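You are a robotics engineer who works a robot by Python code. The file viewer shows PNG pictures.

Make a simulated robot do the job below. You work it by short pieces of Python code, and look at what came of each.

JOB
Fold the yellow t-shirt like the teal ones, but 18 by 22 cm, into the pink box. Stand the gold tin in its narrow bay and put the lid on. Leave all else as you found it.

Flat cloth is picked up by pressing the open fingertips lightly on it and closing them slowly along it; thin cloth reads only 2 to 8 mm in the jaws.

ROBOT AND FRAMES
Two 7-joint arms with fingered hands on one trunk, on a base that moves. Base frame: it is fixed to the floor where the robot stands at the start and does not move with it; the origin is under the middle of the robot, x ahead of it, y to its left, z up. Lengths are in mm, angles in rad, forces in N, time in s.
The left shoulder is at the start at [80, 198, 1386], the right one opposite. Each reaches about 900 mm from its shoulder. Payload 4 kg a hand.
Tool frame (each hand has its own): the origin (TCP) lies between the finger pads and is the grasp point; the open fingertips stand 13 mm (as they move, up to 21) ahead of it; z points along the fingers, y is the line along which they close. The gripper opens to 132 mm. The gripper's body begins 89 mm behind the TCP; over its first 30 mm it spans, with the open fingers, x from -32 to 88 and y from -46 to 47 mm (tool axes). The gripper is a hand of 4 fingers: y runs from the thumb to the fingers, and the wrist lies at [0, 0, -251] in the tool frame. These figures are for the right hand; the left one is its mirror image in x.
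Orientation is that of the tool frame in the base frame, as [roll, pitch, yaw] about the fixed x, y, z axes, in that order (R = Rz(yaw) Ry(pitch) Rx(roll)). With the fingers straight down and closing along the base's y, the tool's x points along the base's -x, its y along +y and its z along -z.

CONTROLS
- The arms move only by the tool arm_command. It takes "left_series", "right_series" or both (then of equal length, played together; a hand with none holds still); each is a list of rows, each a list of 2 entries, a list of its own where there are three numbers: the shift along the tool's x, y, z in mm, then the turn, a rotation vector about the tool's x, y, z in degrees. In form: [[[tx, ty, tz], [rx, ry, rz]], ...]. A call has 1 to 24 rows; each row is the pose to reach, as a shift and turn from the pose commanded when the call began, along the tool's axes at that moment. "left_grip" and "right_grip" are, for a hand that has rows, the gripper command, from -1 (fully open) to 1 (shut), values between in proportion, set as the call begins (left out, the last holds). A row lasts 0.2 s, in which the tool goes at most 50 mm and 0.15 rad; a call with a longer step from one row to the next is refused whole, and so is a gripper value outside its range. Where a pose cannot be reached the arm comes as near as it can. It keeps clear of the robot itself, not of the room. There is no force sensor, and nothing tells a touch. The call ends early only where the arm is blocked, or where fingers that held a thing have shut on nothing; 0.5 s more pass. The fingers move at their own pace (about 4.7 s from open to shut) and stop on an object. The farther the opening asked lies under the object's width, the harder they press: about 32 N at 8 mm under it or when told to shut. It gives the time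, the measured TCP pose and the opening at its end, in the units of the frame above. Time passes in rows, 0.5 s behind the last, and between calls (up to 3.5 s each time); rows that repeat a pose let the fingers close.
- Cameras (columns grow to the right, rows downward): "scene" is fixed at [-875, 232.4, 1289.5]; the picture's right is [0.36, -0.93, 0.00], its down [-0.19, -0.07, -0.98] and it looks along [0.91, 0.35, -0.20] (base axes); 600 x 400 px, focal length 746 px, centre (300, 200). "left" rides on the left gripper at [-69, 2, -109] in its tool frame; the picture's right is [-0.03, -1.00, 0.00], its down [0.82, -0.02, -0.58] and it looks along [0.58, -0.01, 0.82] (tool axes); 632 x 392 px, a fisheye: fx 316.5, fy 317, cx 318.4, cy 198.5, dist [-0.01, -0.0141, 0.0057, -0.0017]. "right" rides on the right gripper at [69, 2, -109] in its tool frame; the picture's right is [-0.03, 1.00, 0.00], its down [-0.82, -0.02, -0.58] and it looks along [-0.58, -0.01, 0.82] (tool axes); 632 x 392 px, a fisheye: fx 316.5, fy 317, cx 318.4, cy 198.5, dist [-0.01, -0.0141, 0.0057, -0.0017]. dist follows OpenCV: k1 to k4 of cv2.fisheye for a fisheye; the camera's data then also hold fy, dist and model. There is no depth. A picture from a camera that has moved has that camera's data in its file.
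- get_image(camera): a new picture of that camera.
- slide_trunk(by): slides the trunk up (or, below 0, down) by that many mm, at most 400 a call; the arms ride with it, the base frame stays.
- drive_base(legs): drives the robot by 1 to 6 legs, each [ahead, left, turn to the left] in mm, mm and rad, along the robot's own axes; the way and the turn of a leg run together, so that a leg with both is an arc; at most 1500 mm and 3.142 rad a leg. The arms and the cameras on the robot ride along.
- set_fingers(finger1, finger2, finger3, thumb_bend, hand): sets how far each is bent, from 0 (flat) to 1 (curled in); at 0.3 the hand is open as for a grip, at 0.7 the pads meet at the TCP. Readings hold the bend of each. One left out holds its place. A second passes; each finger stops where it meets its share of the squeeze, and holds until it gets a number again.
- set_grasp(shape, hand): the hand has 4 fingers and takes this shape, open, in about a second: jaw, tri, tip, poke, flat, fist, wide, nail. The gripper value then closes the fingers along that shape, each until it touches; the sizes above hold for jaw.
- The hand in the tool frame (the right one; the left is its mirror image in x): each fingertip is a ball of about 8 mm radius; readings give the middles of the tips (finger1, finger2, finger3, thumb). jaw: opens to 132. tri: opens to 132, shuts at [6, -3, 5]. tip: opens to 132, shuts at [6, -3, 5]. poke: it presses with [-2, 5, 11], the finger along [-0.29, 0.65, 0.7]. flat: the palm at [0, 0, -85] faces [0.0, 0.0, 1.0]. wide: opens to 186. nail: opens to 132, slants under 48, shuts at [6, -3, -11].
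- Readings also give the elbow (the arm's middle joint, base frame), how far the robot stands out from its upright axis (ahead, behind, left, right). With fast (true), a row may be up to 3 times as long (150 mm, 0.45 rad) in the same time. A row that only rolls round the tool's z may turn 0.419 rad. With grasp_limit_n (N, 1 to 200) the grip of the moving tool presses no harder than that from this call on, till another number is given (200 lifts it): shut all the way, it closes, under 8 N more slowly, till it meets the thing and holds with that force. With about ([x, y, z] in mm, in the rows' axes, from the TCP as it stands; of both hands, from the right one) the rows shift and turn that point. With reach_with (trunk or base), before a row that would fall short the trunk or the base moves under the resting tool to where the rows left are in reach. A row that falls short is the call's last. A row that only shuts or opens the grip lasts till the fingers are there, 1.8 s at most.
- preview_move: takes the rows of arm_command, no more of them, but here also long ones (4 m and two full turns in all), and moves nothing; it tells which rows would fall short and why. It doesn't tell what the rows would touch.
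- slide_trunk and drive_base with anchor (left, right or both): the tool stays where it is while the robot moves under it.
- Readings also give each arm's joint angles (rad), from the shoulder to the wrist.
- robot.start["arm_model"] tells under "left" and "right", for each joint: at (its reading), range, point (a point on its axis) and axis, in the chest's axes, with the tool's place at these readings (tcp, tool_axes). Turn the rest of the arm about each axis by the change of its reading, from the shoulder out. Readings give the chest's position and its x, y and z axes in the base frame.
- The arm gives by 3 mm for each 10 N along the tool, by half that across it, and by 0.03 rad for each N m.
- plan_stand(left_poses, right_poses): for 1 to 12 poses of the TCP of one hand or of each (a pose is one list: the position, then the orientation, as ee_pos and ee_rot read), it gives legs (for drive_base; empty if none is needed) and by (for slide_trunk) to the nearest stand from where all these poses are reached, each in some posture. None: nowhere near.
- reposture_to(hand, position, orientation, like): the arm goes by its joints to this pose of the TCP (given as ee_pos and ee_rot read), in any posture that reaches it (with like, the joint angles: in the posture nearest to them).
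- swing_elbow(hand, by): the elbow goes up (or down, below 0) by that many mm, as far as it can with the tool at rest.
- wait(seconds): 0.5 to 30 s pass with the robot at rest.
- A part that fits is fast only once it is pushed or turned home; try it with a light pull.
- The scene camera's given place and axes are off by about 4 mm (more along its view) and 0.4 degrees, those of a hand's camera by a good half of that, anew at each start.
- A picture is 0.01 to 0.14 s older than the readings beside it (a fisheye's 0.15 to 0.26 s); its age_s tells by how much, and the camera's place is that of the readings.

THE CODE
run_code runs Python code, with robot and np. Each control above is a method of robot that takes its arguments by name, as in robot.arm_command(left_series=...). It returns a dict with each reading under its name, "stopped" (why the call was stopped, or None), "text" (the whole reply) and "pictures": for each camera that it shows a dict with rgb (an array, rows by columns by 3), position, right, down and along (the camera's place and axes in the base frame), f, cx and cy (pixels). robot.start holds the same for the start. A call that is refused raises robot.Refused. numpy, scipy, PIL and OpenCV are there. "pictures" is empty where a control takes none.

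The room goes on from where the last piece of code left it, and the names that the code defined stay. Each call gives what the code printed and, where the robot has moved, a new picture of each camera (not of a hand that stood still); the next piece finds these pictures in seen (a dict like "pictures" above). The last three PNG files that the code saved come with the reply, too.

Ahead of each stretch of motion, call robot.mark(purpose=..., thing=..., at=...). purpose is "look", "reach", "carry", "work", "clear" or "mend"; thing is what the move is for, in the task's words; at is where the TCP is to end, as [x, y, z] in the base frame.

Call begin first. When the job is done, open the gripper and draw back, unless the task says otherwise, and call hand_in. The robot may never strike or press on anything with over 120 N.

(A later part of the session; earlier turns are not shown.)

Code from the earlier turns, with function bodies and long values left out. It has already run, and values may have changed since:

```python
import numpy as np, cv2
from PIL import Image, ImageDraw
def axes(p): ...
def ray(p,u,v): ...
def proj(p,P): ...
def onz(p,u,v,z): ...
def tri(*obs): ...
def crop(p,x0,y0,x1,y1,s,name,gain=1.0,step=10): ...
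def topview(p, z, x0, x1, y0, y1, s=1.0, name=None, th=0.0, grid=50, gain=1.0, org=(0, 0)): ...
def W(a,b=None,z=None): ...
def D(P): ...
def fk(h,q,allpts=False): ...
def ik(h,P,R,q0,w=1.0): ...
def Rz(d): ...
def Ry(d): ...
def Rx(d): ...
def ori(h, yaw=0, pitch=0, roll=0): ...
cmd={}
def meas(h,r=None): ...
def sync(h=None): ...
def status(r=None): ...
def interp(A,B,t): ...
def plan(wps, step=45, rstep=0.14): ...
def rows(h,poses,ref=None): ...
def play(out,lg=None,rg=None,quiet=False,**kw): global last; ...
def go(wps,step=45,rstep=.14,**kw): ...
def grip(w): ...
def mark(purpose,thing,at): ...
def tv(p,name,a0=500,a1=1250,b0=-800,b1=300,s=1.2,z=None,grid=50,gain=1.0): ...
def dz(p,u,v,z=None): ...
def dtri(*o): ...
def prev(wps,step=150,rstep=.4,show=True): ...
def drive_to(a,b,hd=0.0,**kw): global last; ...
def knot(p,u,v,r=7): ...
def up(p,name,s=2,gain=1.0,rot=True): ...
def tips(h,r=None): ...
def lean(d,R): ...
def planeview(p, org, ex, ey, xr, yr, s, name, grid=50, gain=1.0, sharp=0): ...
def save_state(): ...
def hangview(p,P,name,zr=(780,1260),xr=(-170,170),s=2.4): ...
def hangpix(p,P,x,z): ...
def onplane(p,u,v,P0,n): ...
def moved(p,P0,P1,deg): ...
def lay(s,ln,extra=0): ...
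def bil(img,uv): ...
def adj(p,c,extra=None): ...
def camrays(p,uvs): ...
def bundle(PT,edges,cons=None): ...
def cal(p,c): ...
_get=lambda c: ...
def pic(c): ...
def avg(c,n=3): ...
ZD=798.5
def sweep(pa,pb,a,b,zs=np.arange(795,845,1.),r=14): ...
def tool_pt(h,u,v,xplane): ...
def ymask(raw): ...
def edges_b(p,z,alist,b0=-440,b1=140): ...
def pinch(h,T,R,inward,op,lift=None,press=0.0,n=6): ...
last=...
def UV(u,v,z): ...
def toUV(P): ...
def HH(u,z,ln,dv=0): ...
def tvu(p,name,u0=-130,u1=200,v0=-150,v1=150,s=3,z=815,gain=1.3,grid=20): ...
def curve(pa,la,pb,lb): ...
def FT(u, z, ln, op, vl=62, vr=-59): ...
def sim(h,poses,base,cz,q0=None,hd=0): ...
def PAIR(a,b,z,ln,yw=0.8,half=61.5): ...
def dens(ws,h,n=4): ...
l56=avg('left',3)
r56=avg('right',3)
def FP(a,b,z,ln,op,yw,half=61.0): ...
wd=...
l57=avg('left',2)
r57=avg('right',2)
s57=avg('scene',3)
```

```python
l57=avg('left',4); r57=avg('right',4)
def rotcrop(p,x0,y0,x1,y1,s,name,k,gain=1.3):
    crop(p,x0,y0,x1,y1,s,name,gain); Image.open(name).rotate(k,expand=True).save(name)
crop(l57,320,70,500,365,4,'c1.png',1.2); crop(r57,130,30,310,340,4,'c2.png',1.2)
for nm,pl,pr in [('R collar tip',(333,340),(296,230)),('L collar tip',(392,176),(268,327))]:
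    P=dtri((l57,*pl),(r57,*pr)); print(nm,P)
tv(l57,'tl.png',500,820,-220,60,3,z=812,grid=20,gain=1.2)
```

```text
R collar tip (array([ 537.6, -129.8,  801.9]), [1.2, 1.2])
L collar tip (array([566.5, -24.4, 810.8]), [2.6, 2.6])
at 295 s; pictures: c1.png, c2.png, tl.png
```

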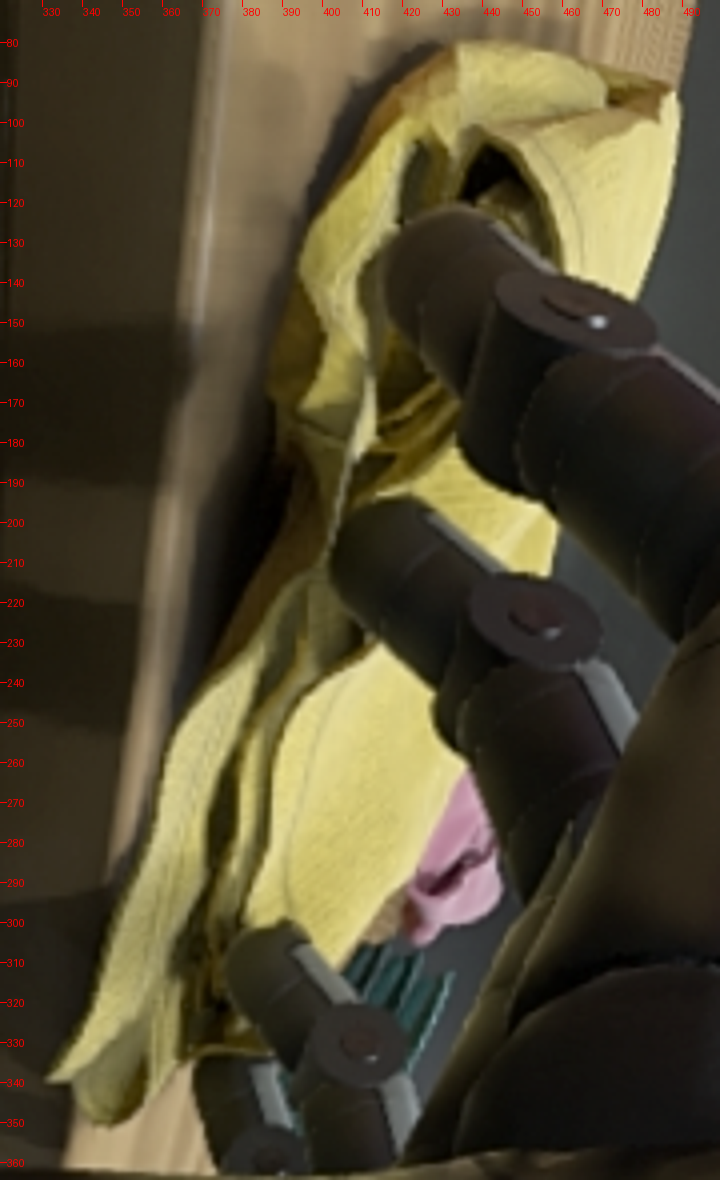

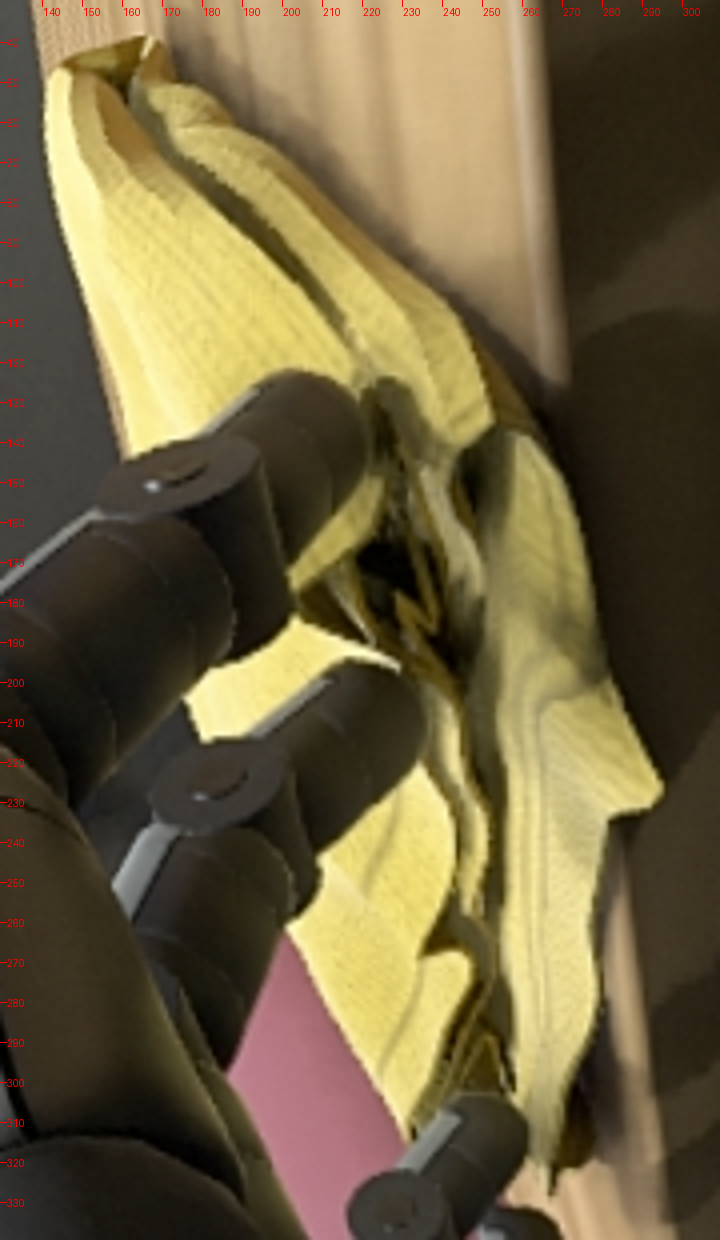

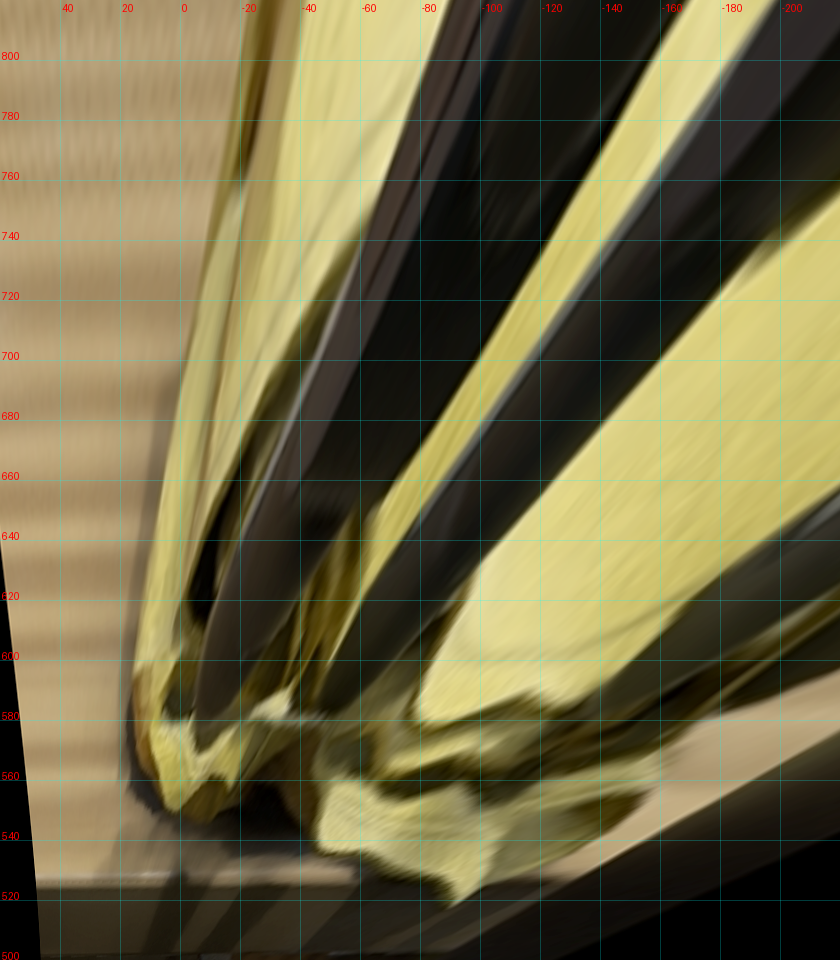

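```python
mark('mend','yellow t-shirt',(560,-84,860))
w=[FP(573,-84,845,52,79,0.8),FP(585,-84,862,32,79,-3),FP(606,-84,868,8,79,-7)]
r=prev(w); assert 'every row' in r['text']
go(w,step=25)
l58=avg('left',3); r58=avg('right',3); tv(l58,'tl.png',500,820,-230,70,3,z=818,grid=20,gain=1.5); tv(r58,'tr.png',500,820,-230,70,3,z=818,grid=20,gain=1.5)
```

```text
4 rows: every row is in reach
left [565.6 -17.7 866.8] ypr [-97.   -0.1   7.8] w 80.2 jaw q [-0.36, -0.46, 1.27, 1.21, 0.88, -2.41, -2.0] elb [ 258.1   88.8 1017. ] cmd err [-0.5 -0.   0.5]
right [ 551.  -138.3  866.8] ypr [83. -0. -8.] w 79.0 jaw q [-0.43, -0.53, 1.37, 1.15, 2.18, 2.37, -0.37] elb [ 246.5 -254.9 1026. ] cmd err [-0.2  0.4  0.5]
base [109.4 -82.5] -0.2 chest z 1257.1 t 296.8 stopped None
at 297 s; pictures: scene, right, left, tl.png, tr.png
```

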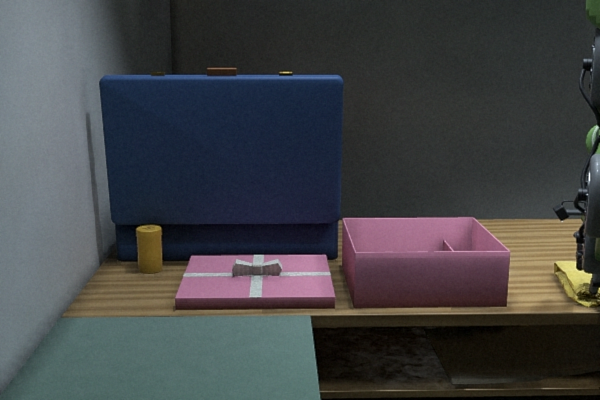

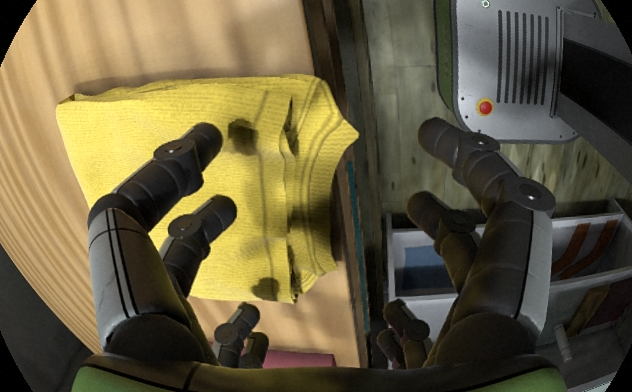

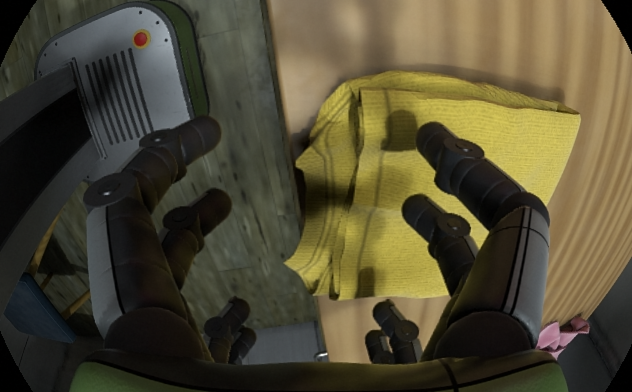

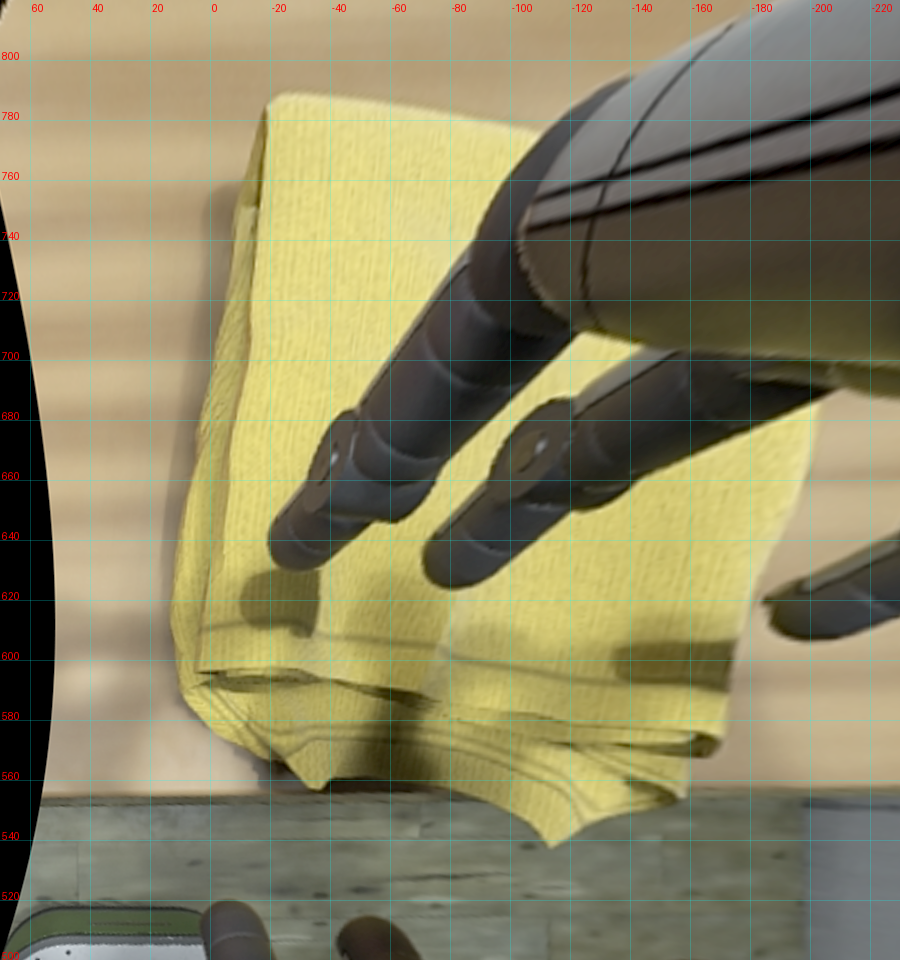

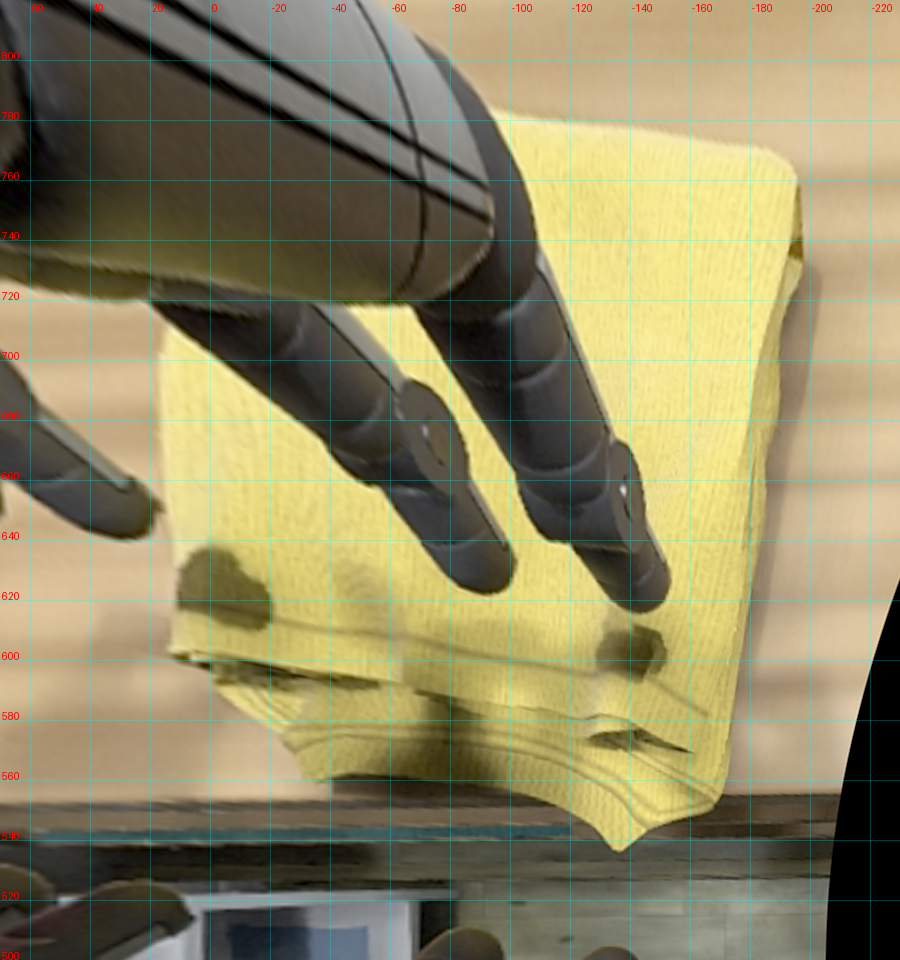

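```python
mark('reach','yellow t-shirt',(567,-78,794))
w=[FP(609.5,-83,842,25,79,-9),dict(FP(609.5,-83,815,28,79,-9),step=10)]
r=prev(w); assert 'every row' in r['text']
go(w,step=25)
print(tips('left').round(1),tips('right').round(1))
```

```text
4 rows: every row is in reach
left [574.8 -15.8 798.2] ypr [-99.2  -0.1  28. ] w 80.3 jaw q [-0.39, -0.58, 0.85, 1.6, 0.39, -1.67, -2.41] elb [178.9 119.7 965. ] cmd err [-0.5  0.   1.1]
right [ 556.2 -136.1  797.9] ypr [ 81.    0.1 -28.2] w 79.2 jaw q [-0.58, -0.62, 0.98, 1.48, 2.28, 1.75, 0.17] elb [ 183.8 -284.6  976. ] cmd err [0.  0.2 0.8]
base [109.4 -82.5] -0.2 chest z 1257.2 t 298.4 stopped None
[[537.9   8.5 770.9]
 [532.3 -27.3 771.5]
 [616.2 -40.4 817.1]
 [621.9  -5.1 817. ]] [[ 514.1 -147.2  770.4]
 [ 519.8 -112.   770.9]
 [ 603.3 -125.2  816.5]
 [ 597.1 -161.2  816.4]]
at 298 s; pictures: scene, right, left
```

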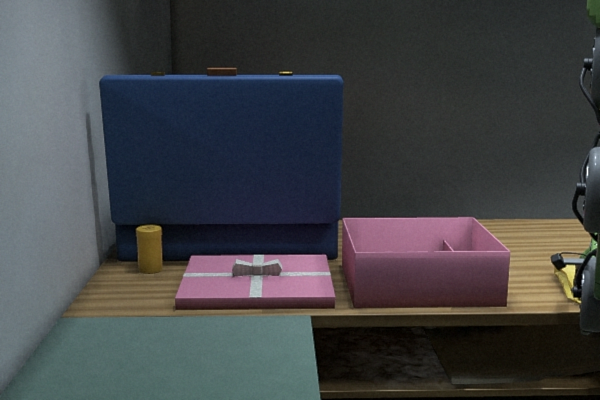

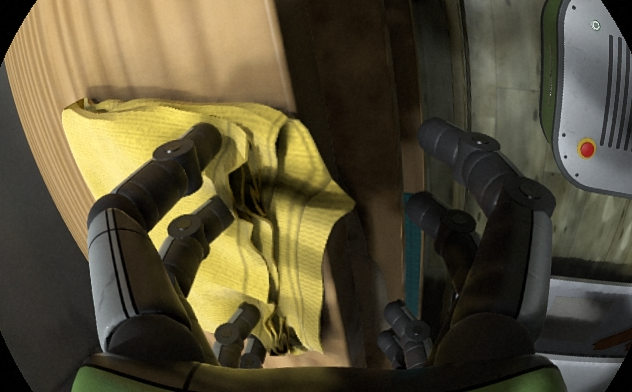

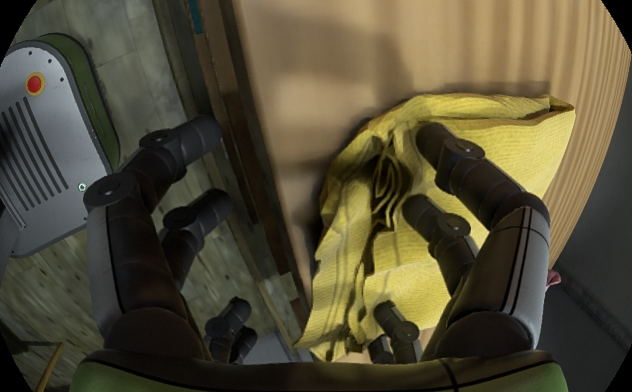

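```python
l59=avg('left',1); r59=avg('right',1)
go([FP(608,-83,813,28,79,-9),FP(592,-83,813,32,79,-4.5)],step=7)
print(tips('left').round(1),tips('right').round(1))
l60=avg('left',2); r60=avg('right',2)
Image.fromarray(np.vstack([np.hstack([l59['rgb'],r59['rgb']]),np.hstack([l60['rgb'],r60['rgb']])])).save('cmp.png')
```

```text
left [554.1 -19.  793.8] ypr [-94.6  -0.2  32.3] w 81.1 jaw q [-0.49, -0.66, 0.8, 1.69, 0.24, -1.57, -2.26] elb [152.6 134.7 962. ] cmd err [ 0.2 -0.1  1.7]
right [ 544.  -140.1  793.4] ypr [ 85.5  -0.  -32.2] w 81.2 jaw q [-0.6, -0.72, 0.94, 1.57, 2.31, 1.61, 0.2] elb [ 157.4 -301.9  974. ] cmd err [-0.4  0.3  1.3]
base [109.5 -82.5] -0.2 chest z 1255.5 t 299.6 stopped None
[[517.5   2.1 763.5]
 [514.8 -34.  764.1]
 [596.8 -40.4 815.3]
 [599.2  -4.1 816.3]] [[ 504.9 -154.7  763.3]
 [ 507.8 -119.2  763.7]
 [ 589.7 -126.   815.9]
 [ 586.6 -161.4  815.6]]
at 300 s; pictures: scene, right, left, cmp.png
```

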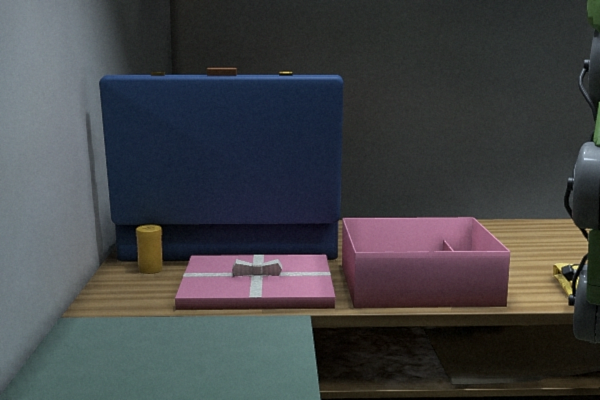

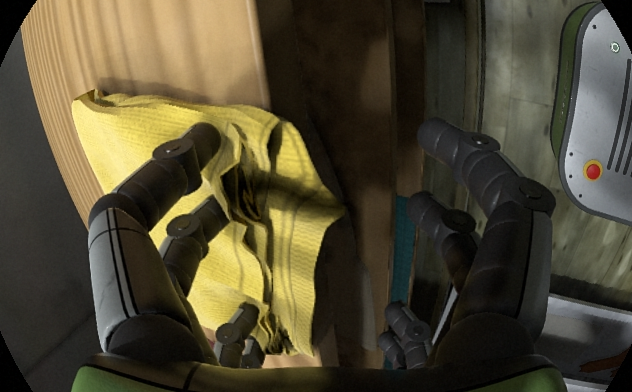

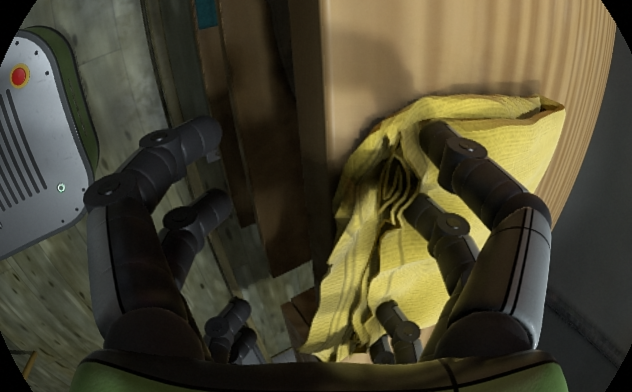

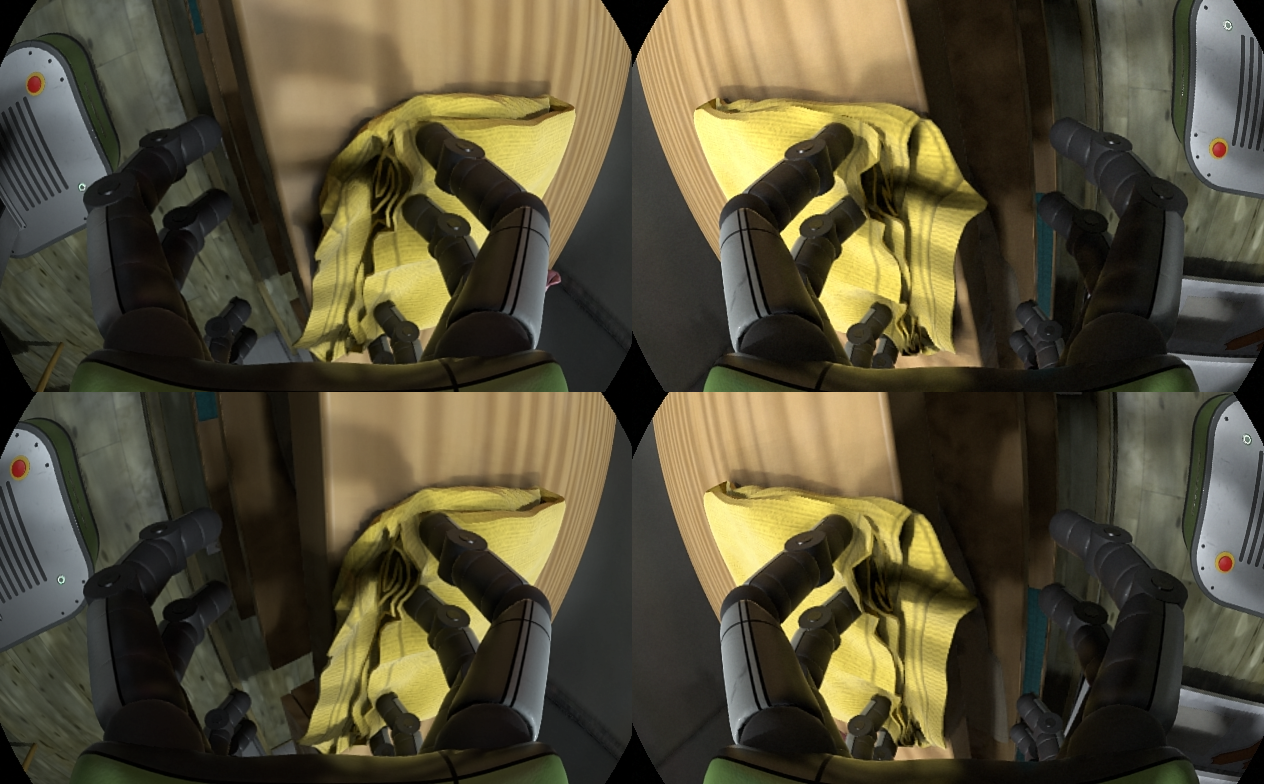

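```python
go([FP(577,-83,812.5,37,79,-1),FP(564,-83,813,42,79,0.8)],step=6)
print(tips('left').round(1),tips('right').round(1))
l60=avg('left',2); r60=avg('right',2); up(l60,'l.png',gain=1.3); up(r60,'r.png',gain=1.3)
```

```text
left [524.  -22.9 786.5] ypr [-89.5  -0.   42.2] w 80.4 jaw q [-0.7, -0.76, 0.7, 1.78, -0.11, -1.37, -1.97] elb [120.7 173.4 965. ] cmd err [-0.6 -0.4  1.6]
right [ 525.5 -144.3  786.5] ypr [ 90.8  -0.  -42.2] w 80.0 jaw q [-0.68, -0.84, 0.81, 1.71, 2.3, 1.31, 0.38] elb [ 116.7 -338.4  975. ] cmd err [-0.7  0.3  1.6]
base [109.4 -82.5] -0.2 chest z 1255.8 t 301.4 stopped None
[[491.4  -5.2 750.1]
 [491.7 -41.4 750.8]
 [563.7 -40.3 815.1]
 [563.4  -4.2 813.2]] [[ 493.7 -162.3  750.3]
 [ 493.2 -126.7  750.7]
 [ 564.3 -125.9  815. ]
 [ 564.4 -161.7  814.1]]
at 301 s; pictures: scene, right, left, l.png, r.png
```

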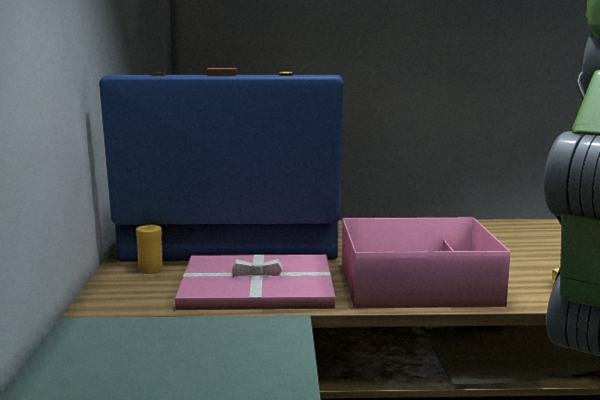

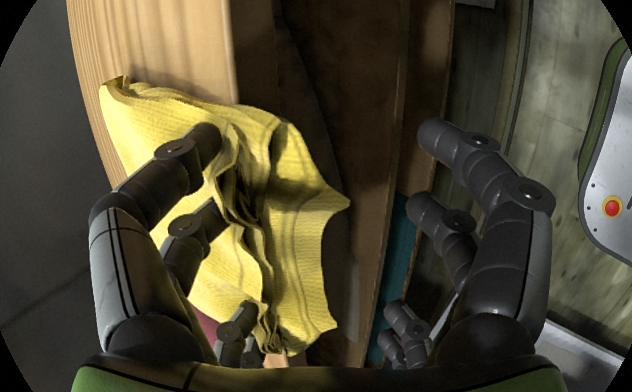

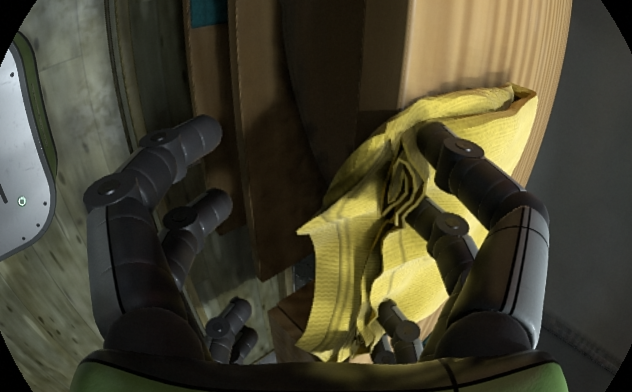

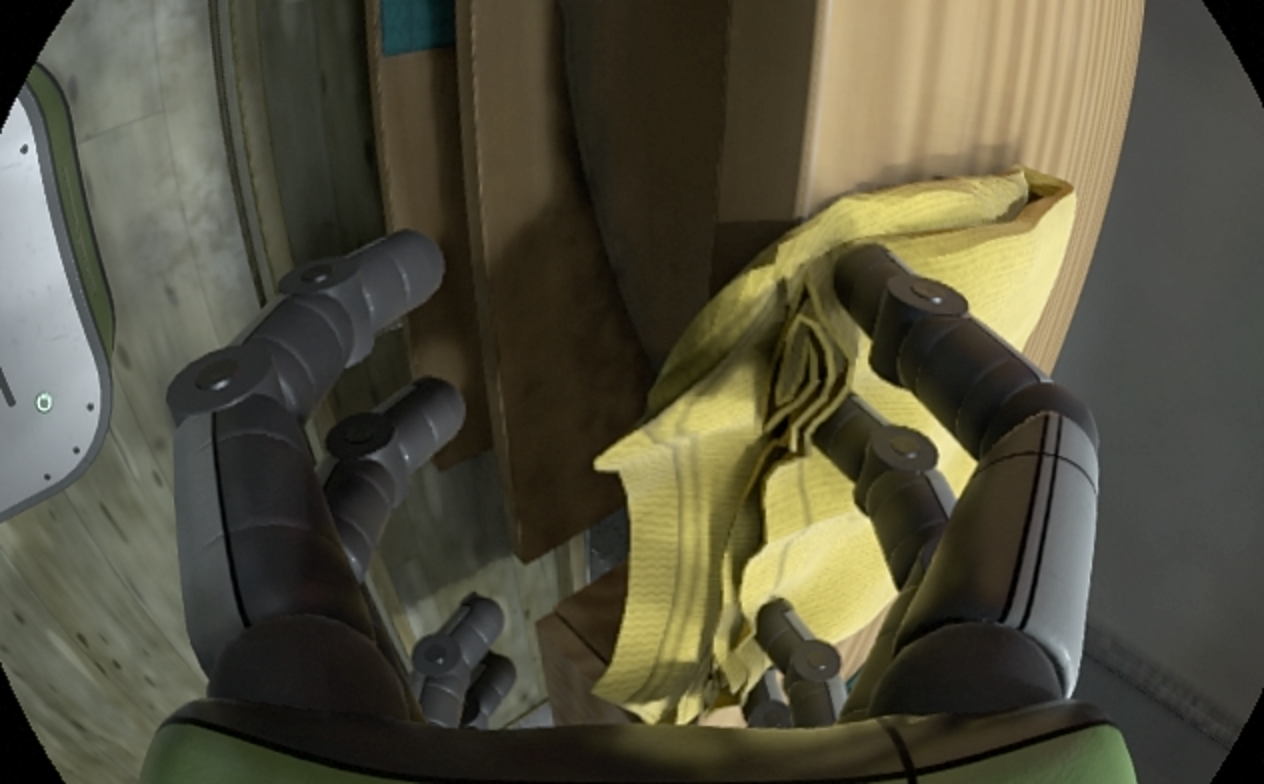

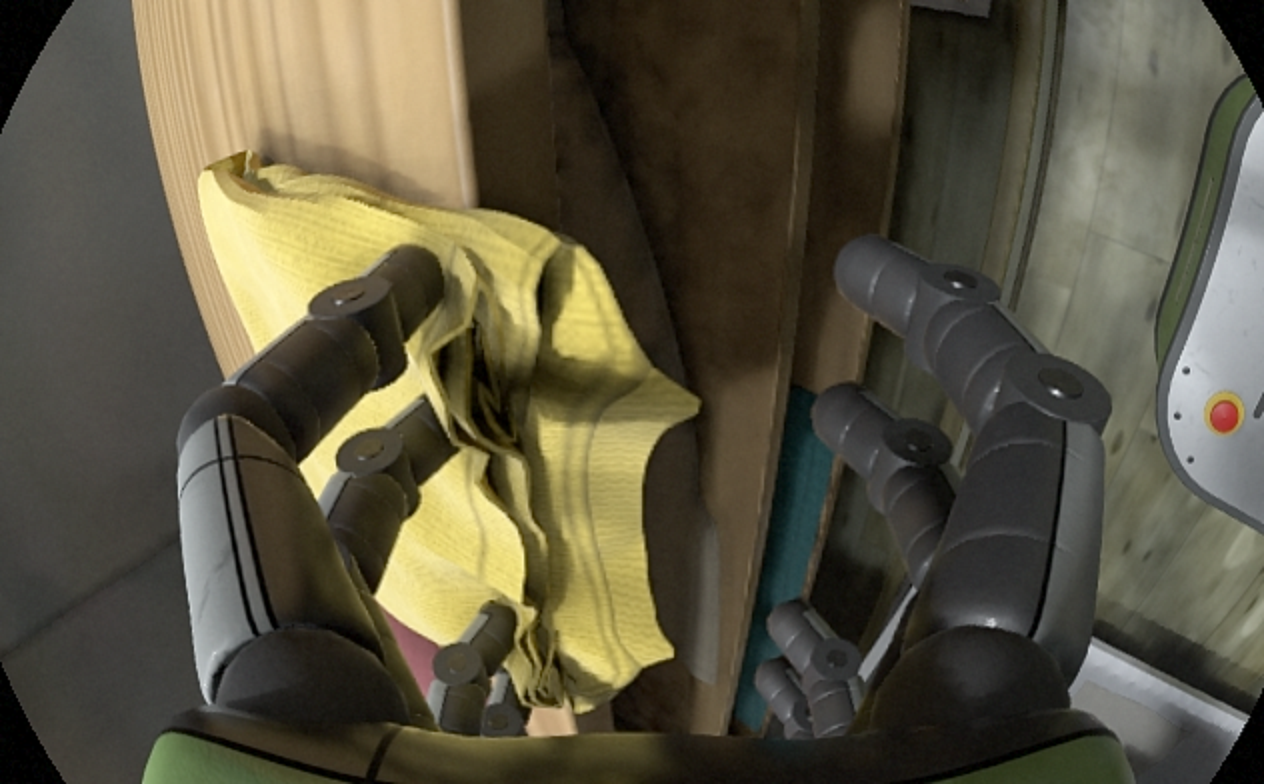

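```python
for nm,pl,pr in [('L collar tip',(298,232),(337,328)),('R collar tip',(297,345),(350,203))]:
    print(nm,dtri((l60,*pl),(r60,*pr)))
wc=[]
for i in range(1,15):
    op=max(0,79-5.6*i); f=i/14
    wc.append(FP(564-3*max(0,f-.6)/.4,-83,813.5+7.5*max(0,f-.65)/.35,42+13*min(1,f*2),op,0.8))
    L=np.radians(42+13*min(1,f*2)); 
    if i%2==0: print(i,op,np.round([564-3*max(0,f-.6)/.4-(op+16)*np.cos(L),813.5+7.5*max(0,f-.65)/.35-(op+16)*np.sin(L)]))
r=prev(wc)
```

```text
L collar tip (array([512.4, -44.4, 786.3]), [0.3, 0.3])
R collar tip (array([ 509. , -140.7,  787.2]), [0.7, 0.7])
2 67.8 [505. 754.]
4 56.6 [517. 758.]
6 45.400000000000006 [527. 764.]
8 34.2 [535. 772.]
10 23.0 [541. 783.]
12 11.800000000000011 [546. 795.]
14 0.6000000000000085 [551. 807.]
14 rows: every row is in reach
at 302 s; pictures: scene
```

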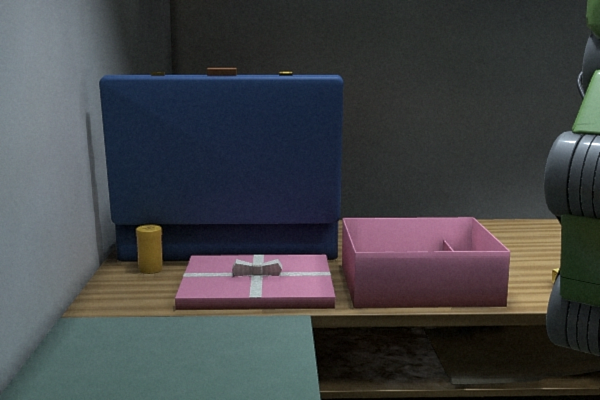

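```python
wc=[]
for i in range(1,15):
    op=max(0,79-5.6*i); f=i/14
    wc.append(FP(564-5*max(0,f-.6)/.4,-83,814+9*max(0,f-.65)/.35,42+13*min(1,f*2),op,0.8))
mark('reach','yellow t-shirt',wc[-1]['left'][0])
go(wc+[dict(wc[-1],n=2)],lg=1,rg=1)
print(last['left_fingertips'],last['right_fingertips'])
l61=avg('left',2); r61=avg('right',2); up(l61,'l.png',gain=1.3); up(r61,'r.png',gain=1.3)
```

```text
left [548.5 -22.  820. ] ypr [-89.1   0.2  54.9] w 0.0 jaw q [-0.74, -0.76, 0.64, 1.82, -0.39, -1.2, -1.88] elb [116.  182.9 963. ] cmd err [-0.8  0.2  0.9]
right [ 550.4 -144.5  819.4] ypr [ 90.8  -0.1 -54.9] w 0.0 jaw q [-0.71, -0.83, 0.74, 1.75, 2.14, 1.13, 0.58] elb [ 111.1 -346.9  972. ] cmd err [-0.6 -0.4  0.3]
base [109.4 -82.5] -0.2 chest z 1255.8 t 305.6 stopped None
[[-19.0, 8.5, 5.0], [17.9, 5.3, 6.6], [18.0, -10.2, 6.3], [-18.2, -9.9, 5.9]] [[18.1, 9.0, 5.9], [-17.7, 5.7, 6.5], [-17.5, -11.4, 7.1], [19.3, -8.9, 6.7]]
at 306 s; pictures: scene, right, left, l.png, r.png
```

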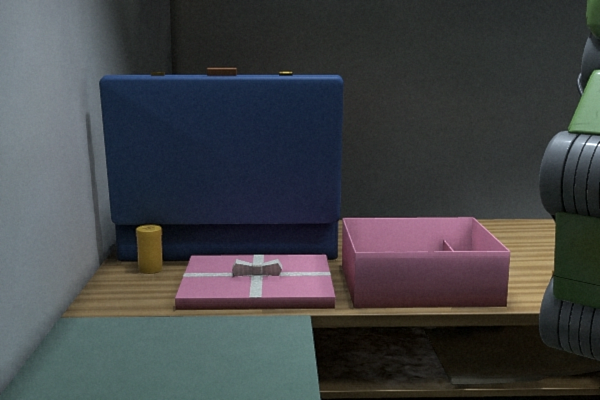

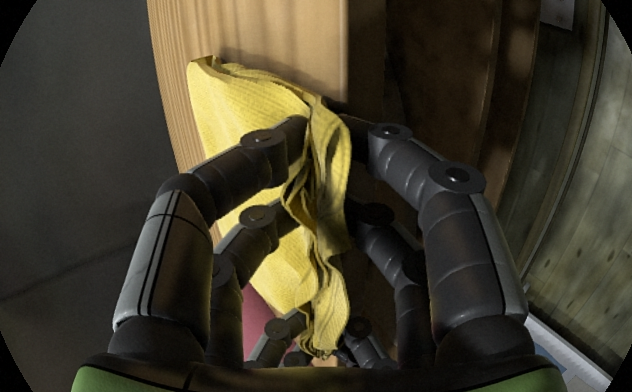

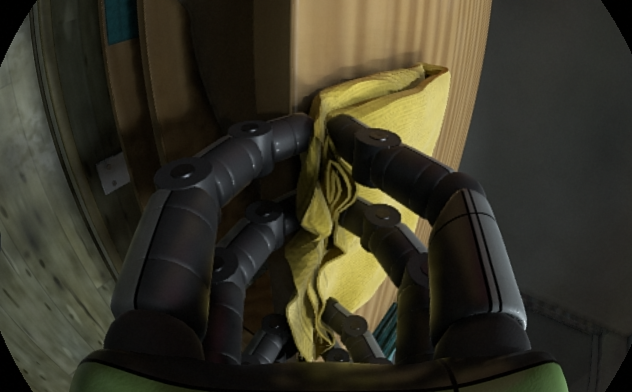

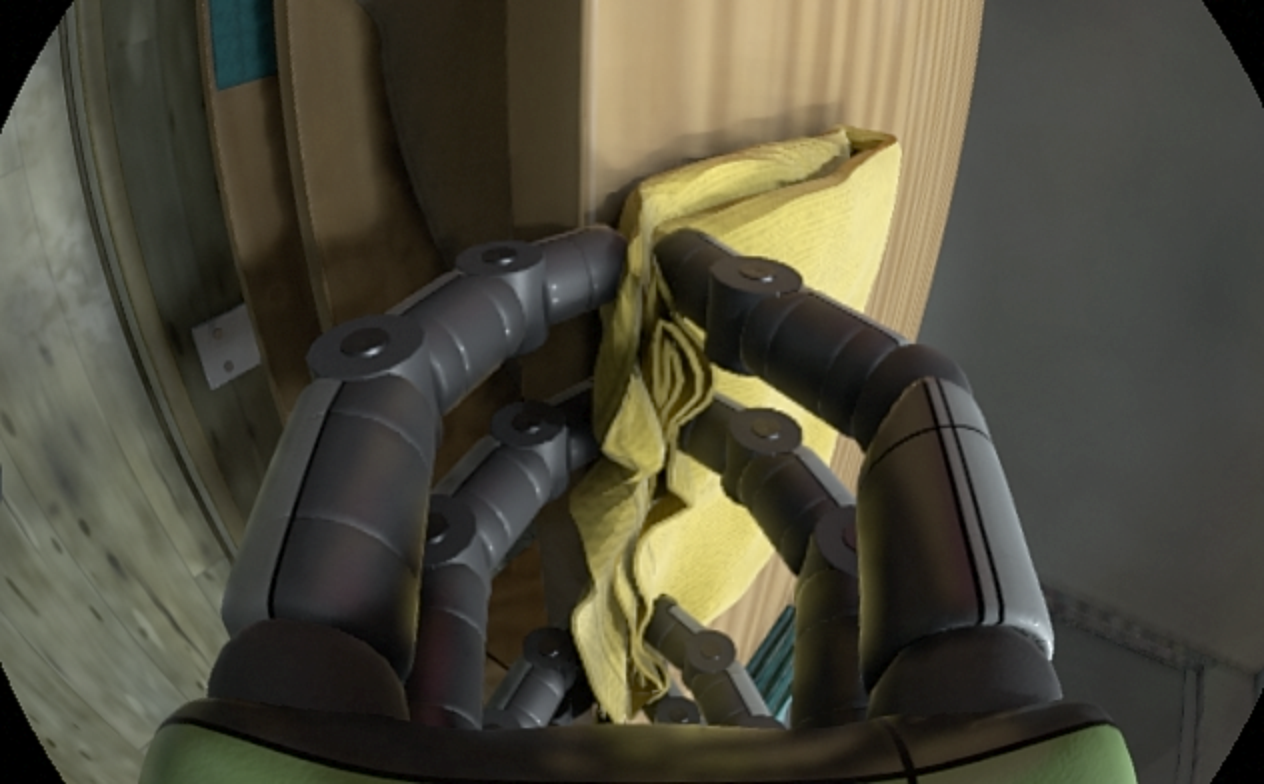

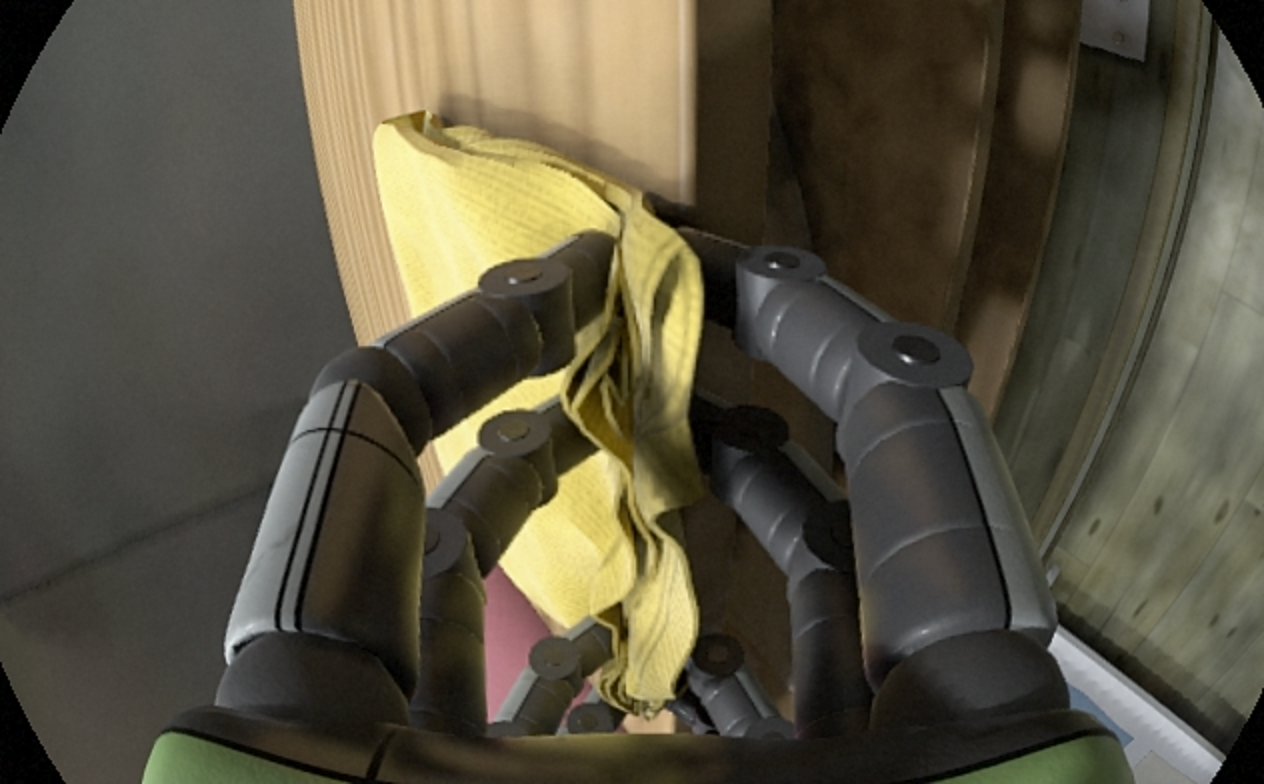

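```python
lift=[PAIR(553,-83,850,55,.8,61),PAIR(578,-83,905,50,.8,61),PAIR(625,-83,955,30,.8,61),PAIR(650,-83,1000,12,.8,61)]
r=prev(lift)
cur={h:cmd[h] for h in cmd}
qs={}
for h in('left','right'):
    o,qs[h]=sim(h,dens([cur]+lift,h),(109.4,-82.5),1256)
    print(h,o[-1])
for base in [(110,200),(150,200),(150,225)]:
    a0=650+base[0]-110
    lay=[PAIR(a0,base[1],1000,12,.8,61),PAIR(630,316,1000,6,.8,61),PAIR(625,316,975,0,.8,61),PAIR(690,316,930,-12,.8,61),PAIR(760,316,840,-18,.8,61),PAIR(775,316,960,10,.8,61)]
    print(base)
    for h in('left','right'):
        o,q=sim(h,dens(lay,h),base,1256,qs[h])
        for x in o[3::4]: print('  ',h,x)
```

```text
4 rows: every row is in reach
left ([649.0, -22.0, 1000.0], np.float64(0.0), [-0.32, -0.07, 1.51, 0.73, 0.99, -2.6, -1.78], 0.15, [339.0, 64.0, 1103.0])
right ([651.0, -144.0, 1000.0], np.float64(0.0), [-0.32, -0.08, 1.57, 0.65, 2.07, 2.53, -0.73], 0.08, [336.0, -232.0, 1111.0])
(110, 200)
   left ([629.0, 377.0, 1000.0], np.float64(0.0), [-0.05, -0.18, 1.66, 0.68, 1.26, -2.83, -1.82], 0.0, [329.0, 390.0, 1111.0])
   left ([624.0, 377.0, 975.0], np.float64(0.0), [-0.04, -0.12, 1.63, 0.55, 1.28, -2.85, -1.8], 0.02, [338.0, 390.0, 1116.0])
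   left ([689.0, 377.0, 930.0], np.float64(0.0), [-0.03, 0.49, 1.01, 0.33, 1.23, -2.78, -1.87], 0.08, [438.0, 388.0, 1132.0])
   left ([759.0, 377.0, 840.0], np.float64(19.3), [-0.03, 1.3, -0.21, 0.33, 0.73, -2.09, -2.39], 0.24, [516.0, 387.0, 1167.0])
   left ([774.0, 377.0, 960.0], np.float64(0.0), [-0.04, 0.61, 0.51, 1.0, 1.01, -2.54, -2.08], 0.32, [452.0, 387.0, 1078.0])
   right ([631.0, 255.0, 1000.0], np.float64(0.0), [-0.55, 0.21, 1.4, 0.46, 2.0, 2.62, -0.57], 0.24, [361.0, 107.0, 1134.0])
   right ([626.0, 255.0, 975.0], np.float64(0.0), [-0.53, 0.27, 1.32, 0.4, 2.04, 2.65, -0.59], 0.21, [372.0, 108.0, 1134.0])
   right ([691.0, 255.0, 930.0], np.float64(0.0), [-0.43, 0.9, 0.54, 0.27, 2.27, 2.46, -0.52], 0.24, [464.0, 128.0, 1166.0])
   right ([761.0, 255.0, 840.0], np.float64(55.9), [-0.37, 1.32, -0.21, 0.33, 2.6, 1.97, -0.29], 0.24, [495.0, 122.0, 1172.0])
   right ([776.0, 255.0, 960.0], np.float64(0.0), [-0.44, 0.94, 0.21, 0.82, 2.24, 2.28, -0.43], 0.59, [465.0, 130.0, 1122.0])
(150, 200)
   left ([629.0, 377.0, 1000.0], np.float64(19.0), [-0.05, -0.4, 1.66, 0.94, 1.29, -2.86, -1.78], 0.0, [335.0, 391.0, 1085.0])
   left ([624.0, 377.0, 975.0], np.float64(20.0), [-0.05, -0.34, 1.66, 0.77, 1.3, -2.86, -1.78], 0.0, [344.0, 391.0, 1091.0])
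   left ([689.0, 377.0, 930.0], np.float64(0.0), [-0.04, 0.25, 1.31, 0.29, 1.29, -2.84, -1.81], 0.02, [438.0, 389.0, 1127.0])
   left ([759.0, 377.0, 840.0], np.float64(0.0), [-0.03, 0.94, 0.21, 0.38, 0.9, -2.36, -2.21], 0.35, [533.0, 387.0, 1124.0])
   left ([774.0, 377.0, 960.0], np.float64(0.0), [-0.04, 0.32, 0.92, 0.88, 1.01, -2.55, -2.07], 0.31, [453.0, 388.0, 1077.0])
   right ([631.0, 255.0, 1000.0], np.float64(0.0), [-0.59, 0.02, 1.57, 0.5, 1.94, 2.69, -0.59], 0.09, [371.0, 97.0, 1128.0])
   right ([626.0, 255.0, 975.0], np.float64(0.0), [-0.57, 0.08, 1.51, 0.43, 1.98, 2.72, -0.61], 0.15, [381.0, 99.0, 1127.0])
   right ([691.0, 255.0, 930.0], np.float64(0.0), [-0.46, 0.62, 0.88, 0.29, 2.16, 2.61, -0.6], 0.25, [469.0, 120.0, 1144.0])
   right ([761.0, 255.0, 840.0], np.float64(28.4), [-0.4, 1.31, -0.21, 0.33, 2.58, 2.04, -0.3], 0.24, [532.0, 128.0, 1168.0])
   right ([776.0, 255.0, 960.0], np.float64(0.0), [-0.47, 0.71, 0.45, 0.91, 2.11, 2.45, -0.53], 0.41, [477.0, 126.0, 1095.0])
(150, 225)
   left ([629.0, 377.0, 1000.0], np.float64(18.2), [-0.12, -0.38, 1.66, 0.92, 1.28, -2.86, -1.72], 0.0, [336.0, 409.0, 1086.0])
   left ([624.0, 377.0, 975.0], np.float64(19.0), [-0.11, -0.33, 1.66, 0.76, 1.3, -2.86, -1.72], 0.0, [346.0, 408.0, 1092.0])
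   left ([689.0, 377.0, 930.0], np.float64(0.0), [-0.09, 0.26, 1.3, 0.29, 1.3, -2.84, -1.75], 0.02, [439.0, 404.0, 1127.0])
   left ([759.0, 377.0, 840.0], np.float64(0.0), [-0.07, 0.96, 0.19, 0.38, 0.9, -2.35, -2.18], 0.35, [534.0, 400.0, 1125.0])
   left ([774.0, 377.0, 960.0], np.float64(0.0), [-0.09, 0.33, 0.91, 0.89, 1.01, -2.55, -2.02], 0.31, [454.0, 401.0, 1077.0])
   right ([631.0, 255.0, 1000.0], np.float64(0.0), [-0.55, -0.06, 1.64, 0.52, 1.94, 2.69, -0.64], 0.02, [364.0, 109.0, 1127.0])
   right ([626.0, 255.0, 975.0], np.float64(0.0), [-0.52, -0.0, 1.58, 0.44, 1.97, 2.73, -0.66], 0.08, [374.0, 110.0, 1126.0])
   right ([691.0, 255.0, 930.0], np.float64(0.0), [-0.42, 0.55, 0.97, 0.27, 2.13, 2.64, -0.66], 0.22, [464.0, 131.0, 1142.0])
   right ([761.0, 255.0, 840.0], np.float64(21.6), [-0.36, 1.3, -0.21, 0.33, 2.55, 2.06, -0.35], 0.24, [536.0, 142.0, 1167.0])
   right ([776.0, 255.0, 960.0], np.float64(0.0), [-0.43, 0.65, 0.5, 0.94, 2.08, 2.5, -0.61], 0.36, [475.0, 138.0, 1087.0])
at 306 s; pictures: scene
```

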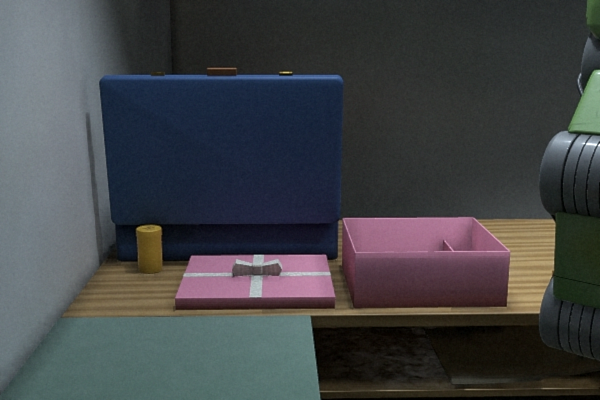

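```python
mark('carry','yellow t-shirt',(612,-83,1105))
lift=[PAIR(553,-83,850,55,.8,61),PAIR(576,-83,902,46,.8,61),PAIR(612,-83,942,22,.8,61)]
r=prev(lift); assert 'every row' in r['text']
go(lift,step=25,quiet=True)
last=robot.slide_trunk(by=165); sync(); status()
l62=avg('left',2); r62=avg('right',2); up(l62,'l.png',gain=1.3); up(r62,'r.png',gain=1.3)
s62=avg('scene',3); crop(s62,480,80,600,330,4,'c3.png',1.3)
```

```text
4 rows: every row is in reach
left [ 612.4  -22.  1105.1] ypr [-89.3  -0.   22. ] w 0.0 jaw q [-0.4, -0.4, 1.28, 1.33, 0.71, -2.34, -1.93] elb [ 269.9   80.8 1187. ] cmd err [0. 0. 0.]
right [ 613.6 -143.2 1105.6] ypr [ 90.8  -0.  -22. ] w 0.0 jaw q [-0.4, -0.5, 1.48, 1.16, 2.22, 2.21, -0.46] elb [ 261. -251. 1208.] cmd err [0. 0. 0.]
base [109.4 -82.5] -0.2 chest z 1419.9 t 311.1 stopped None
at 312 s; pictures: scene, right, left, l.png, r.png, c3.png
```

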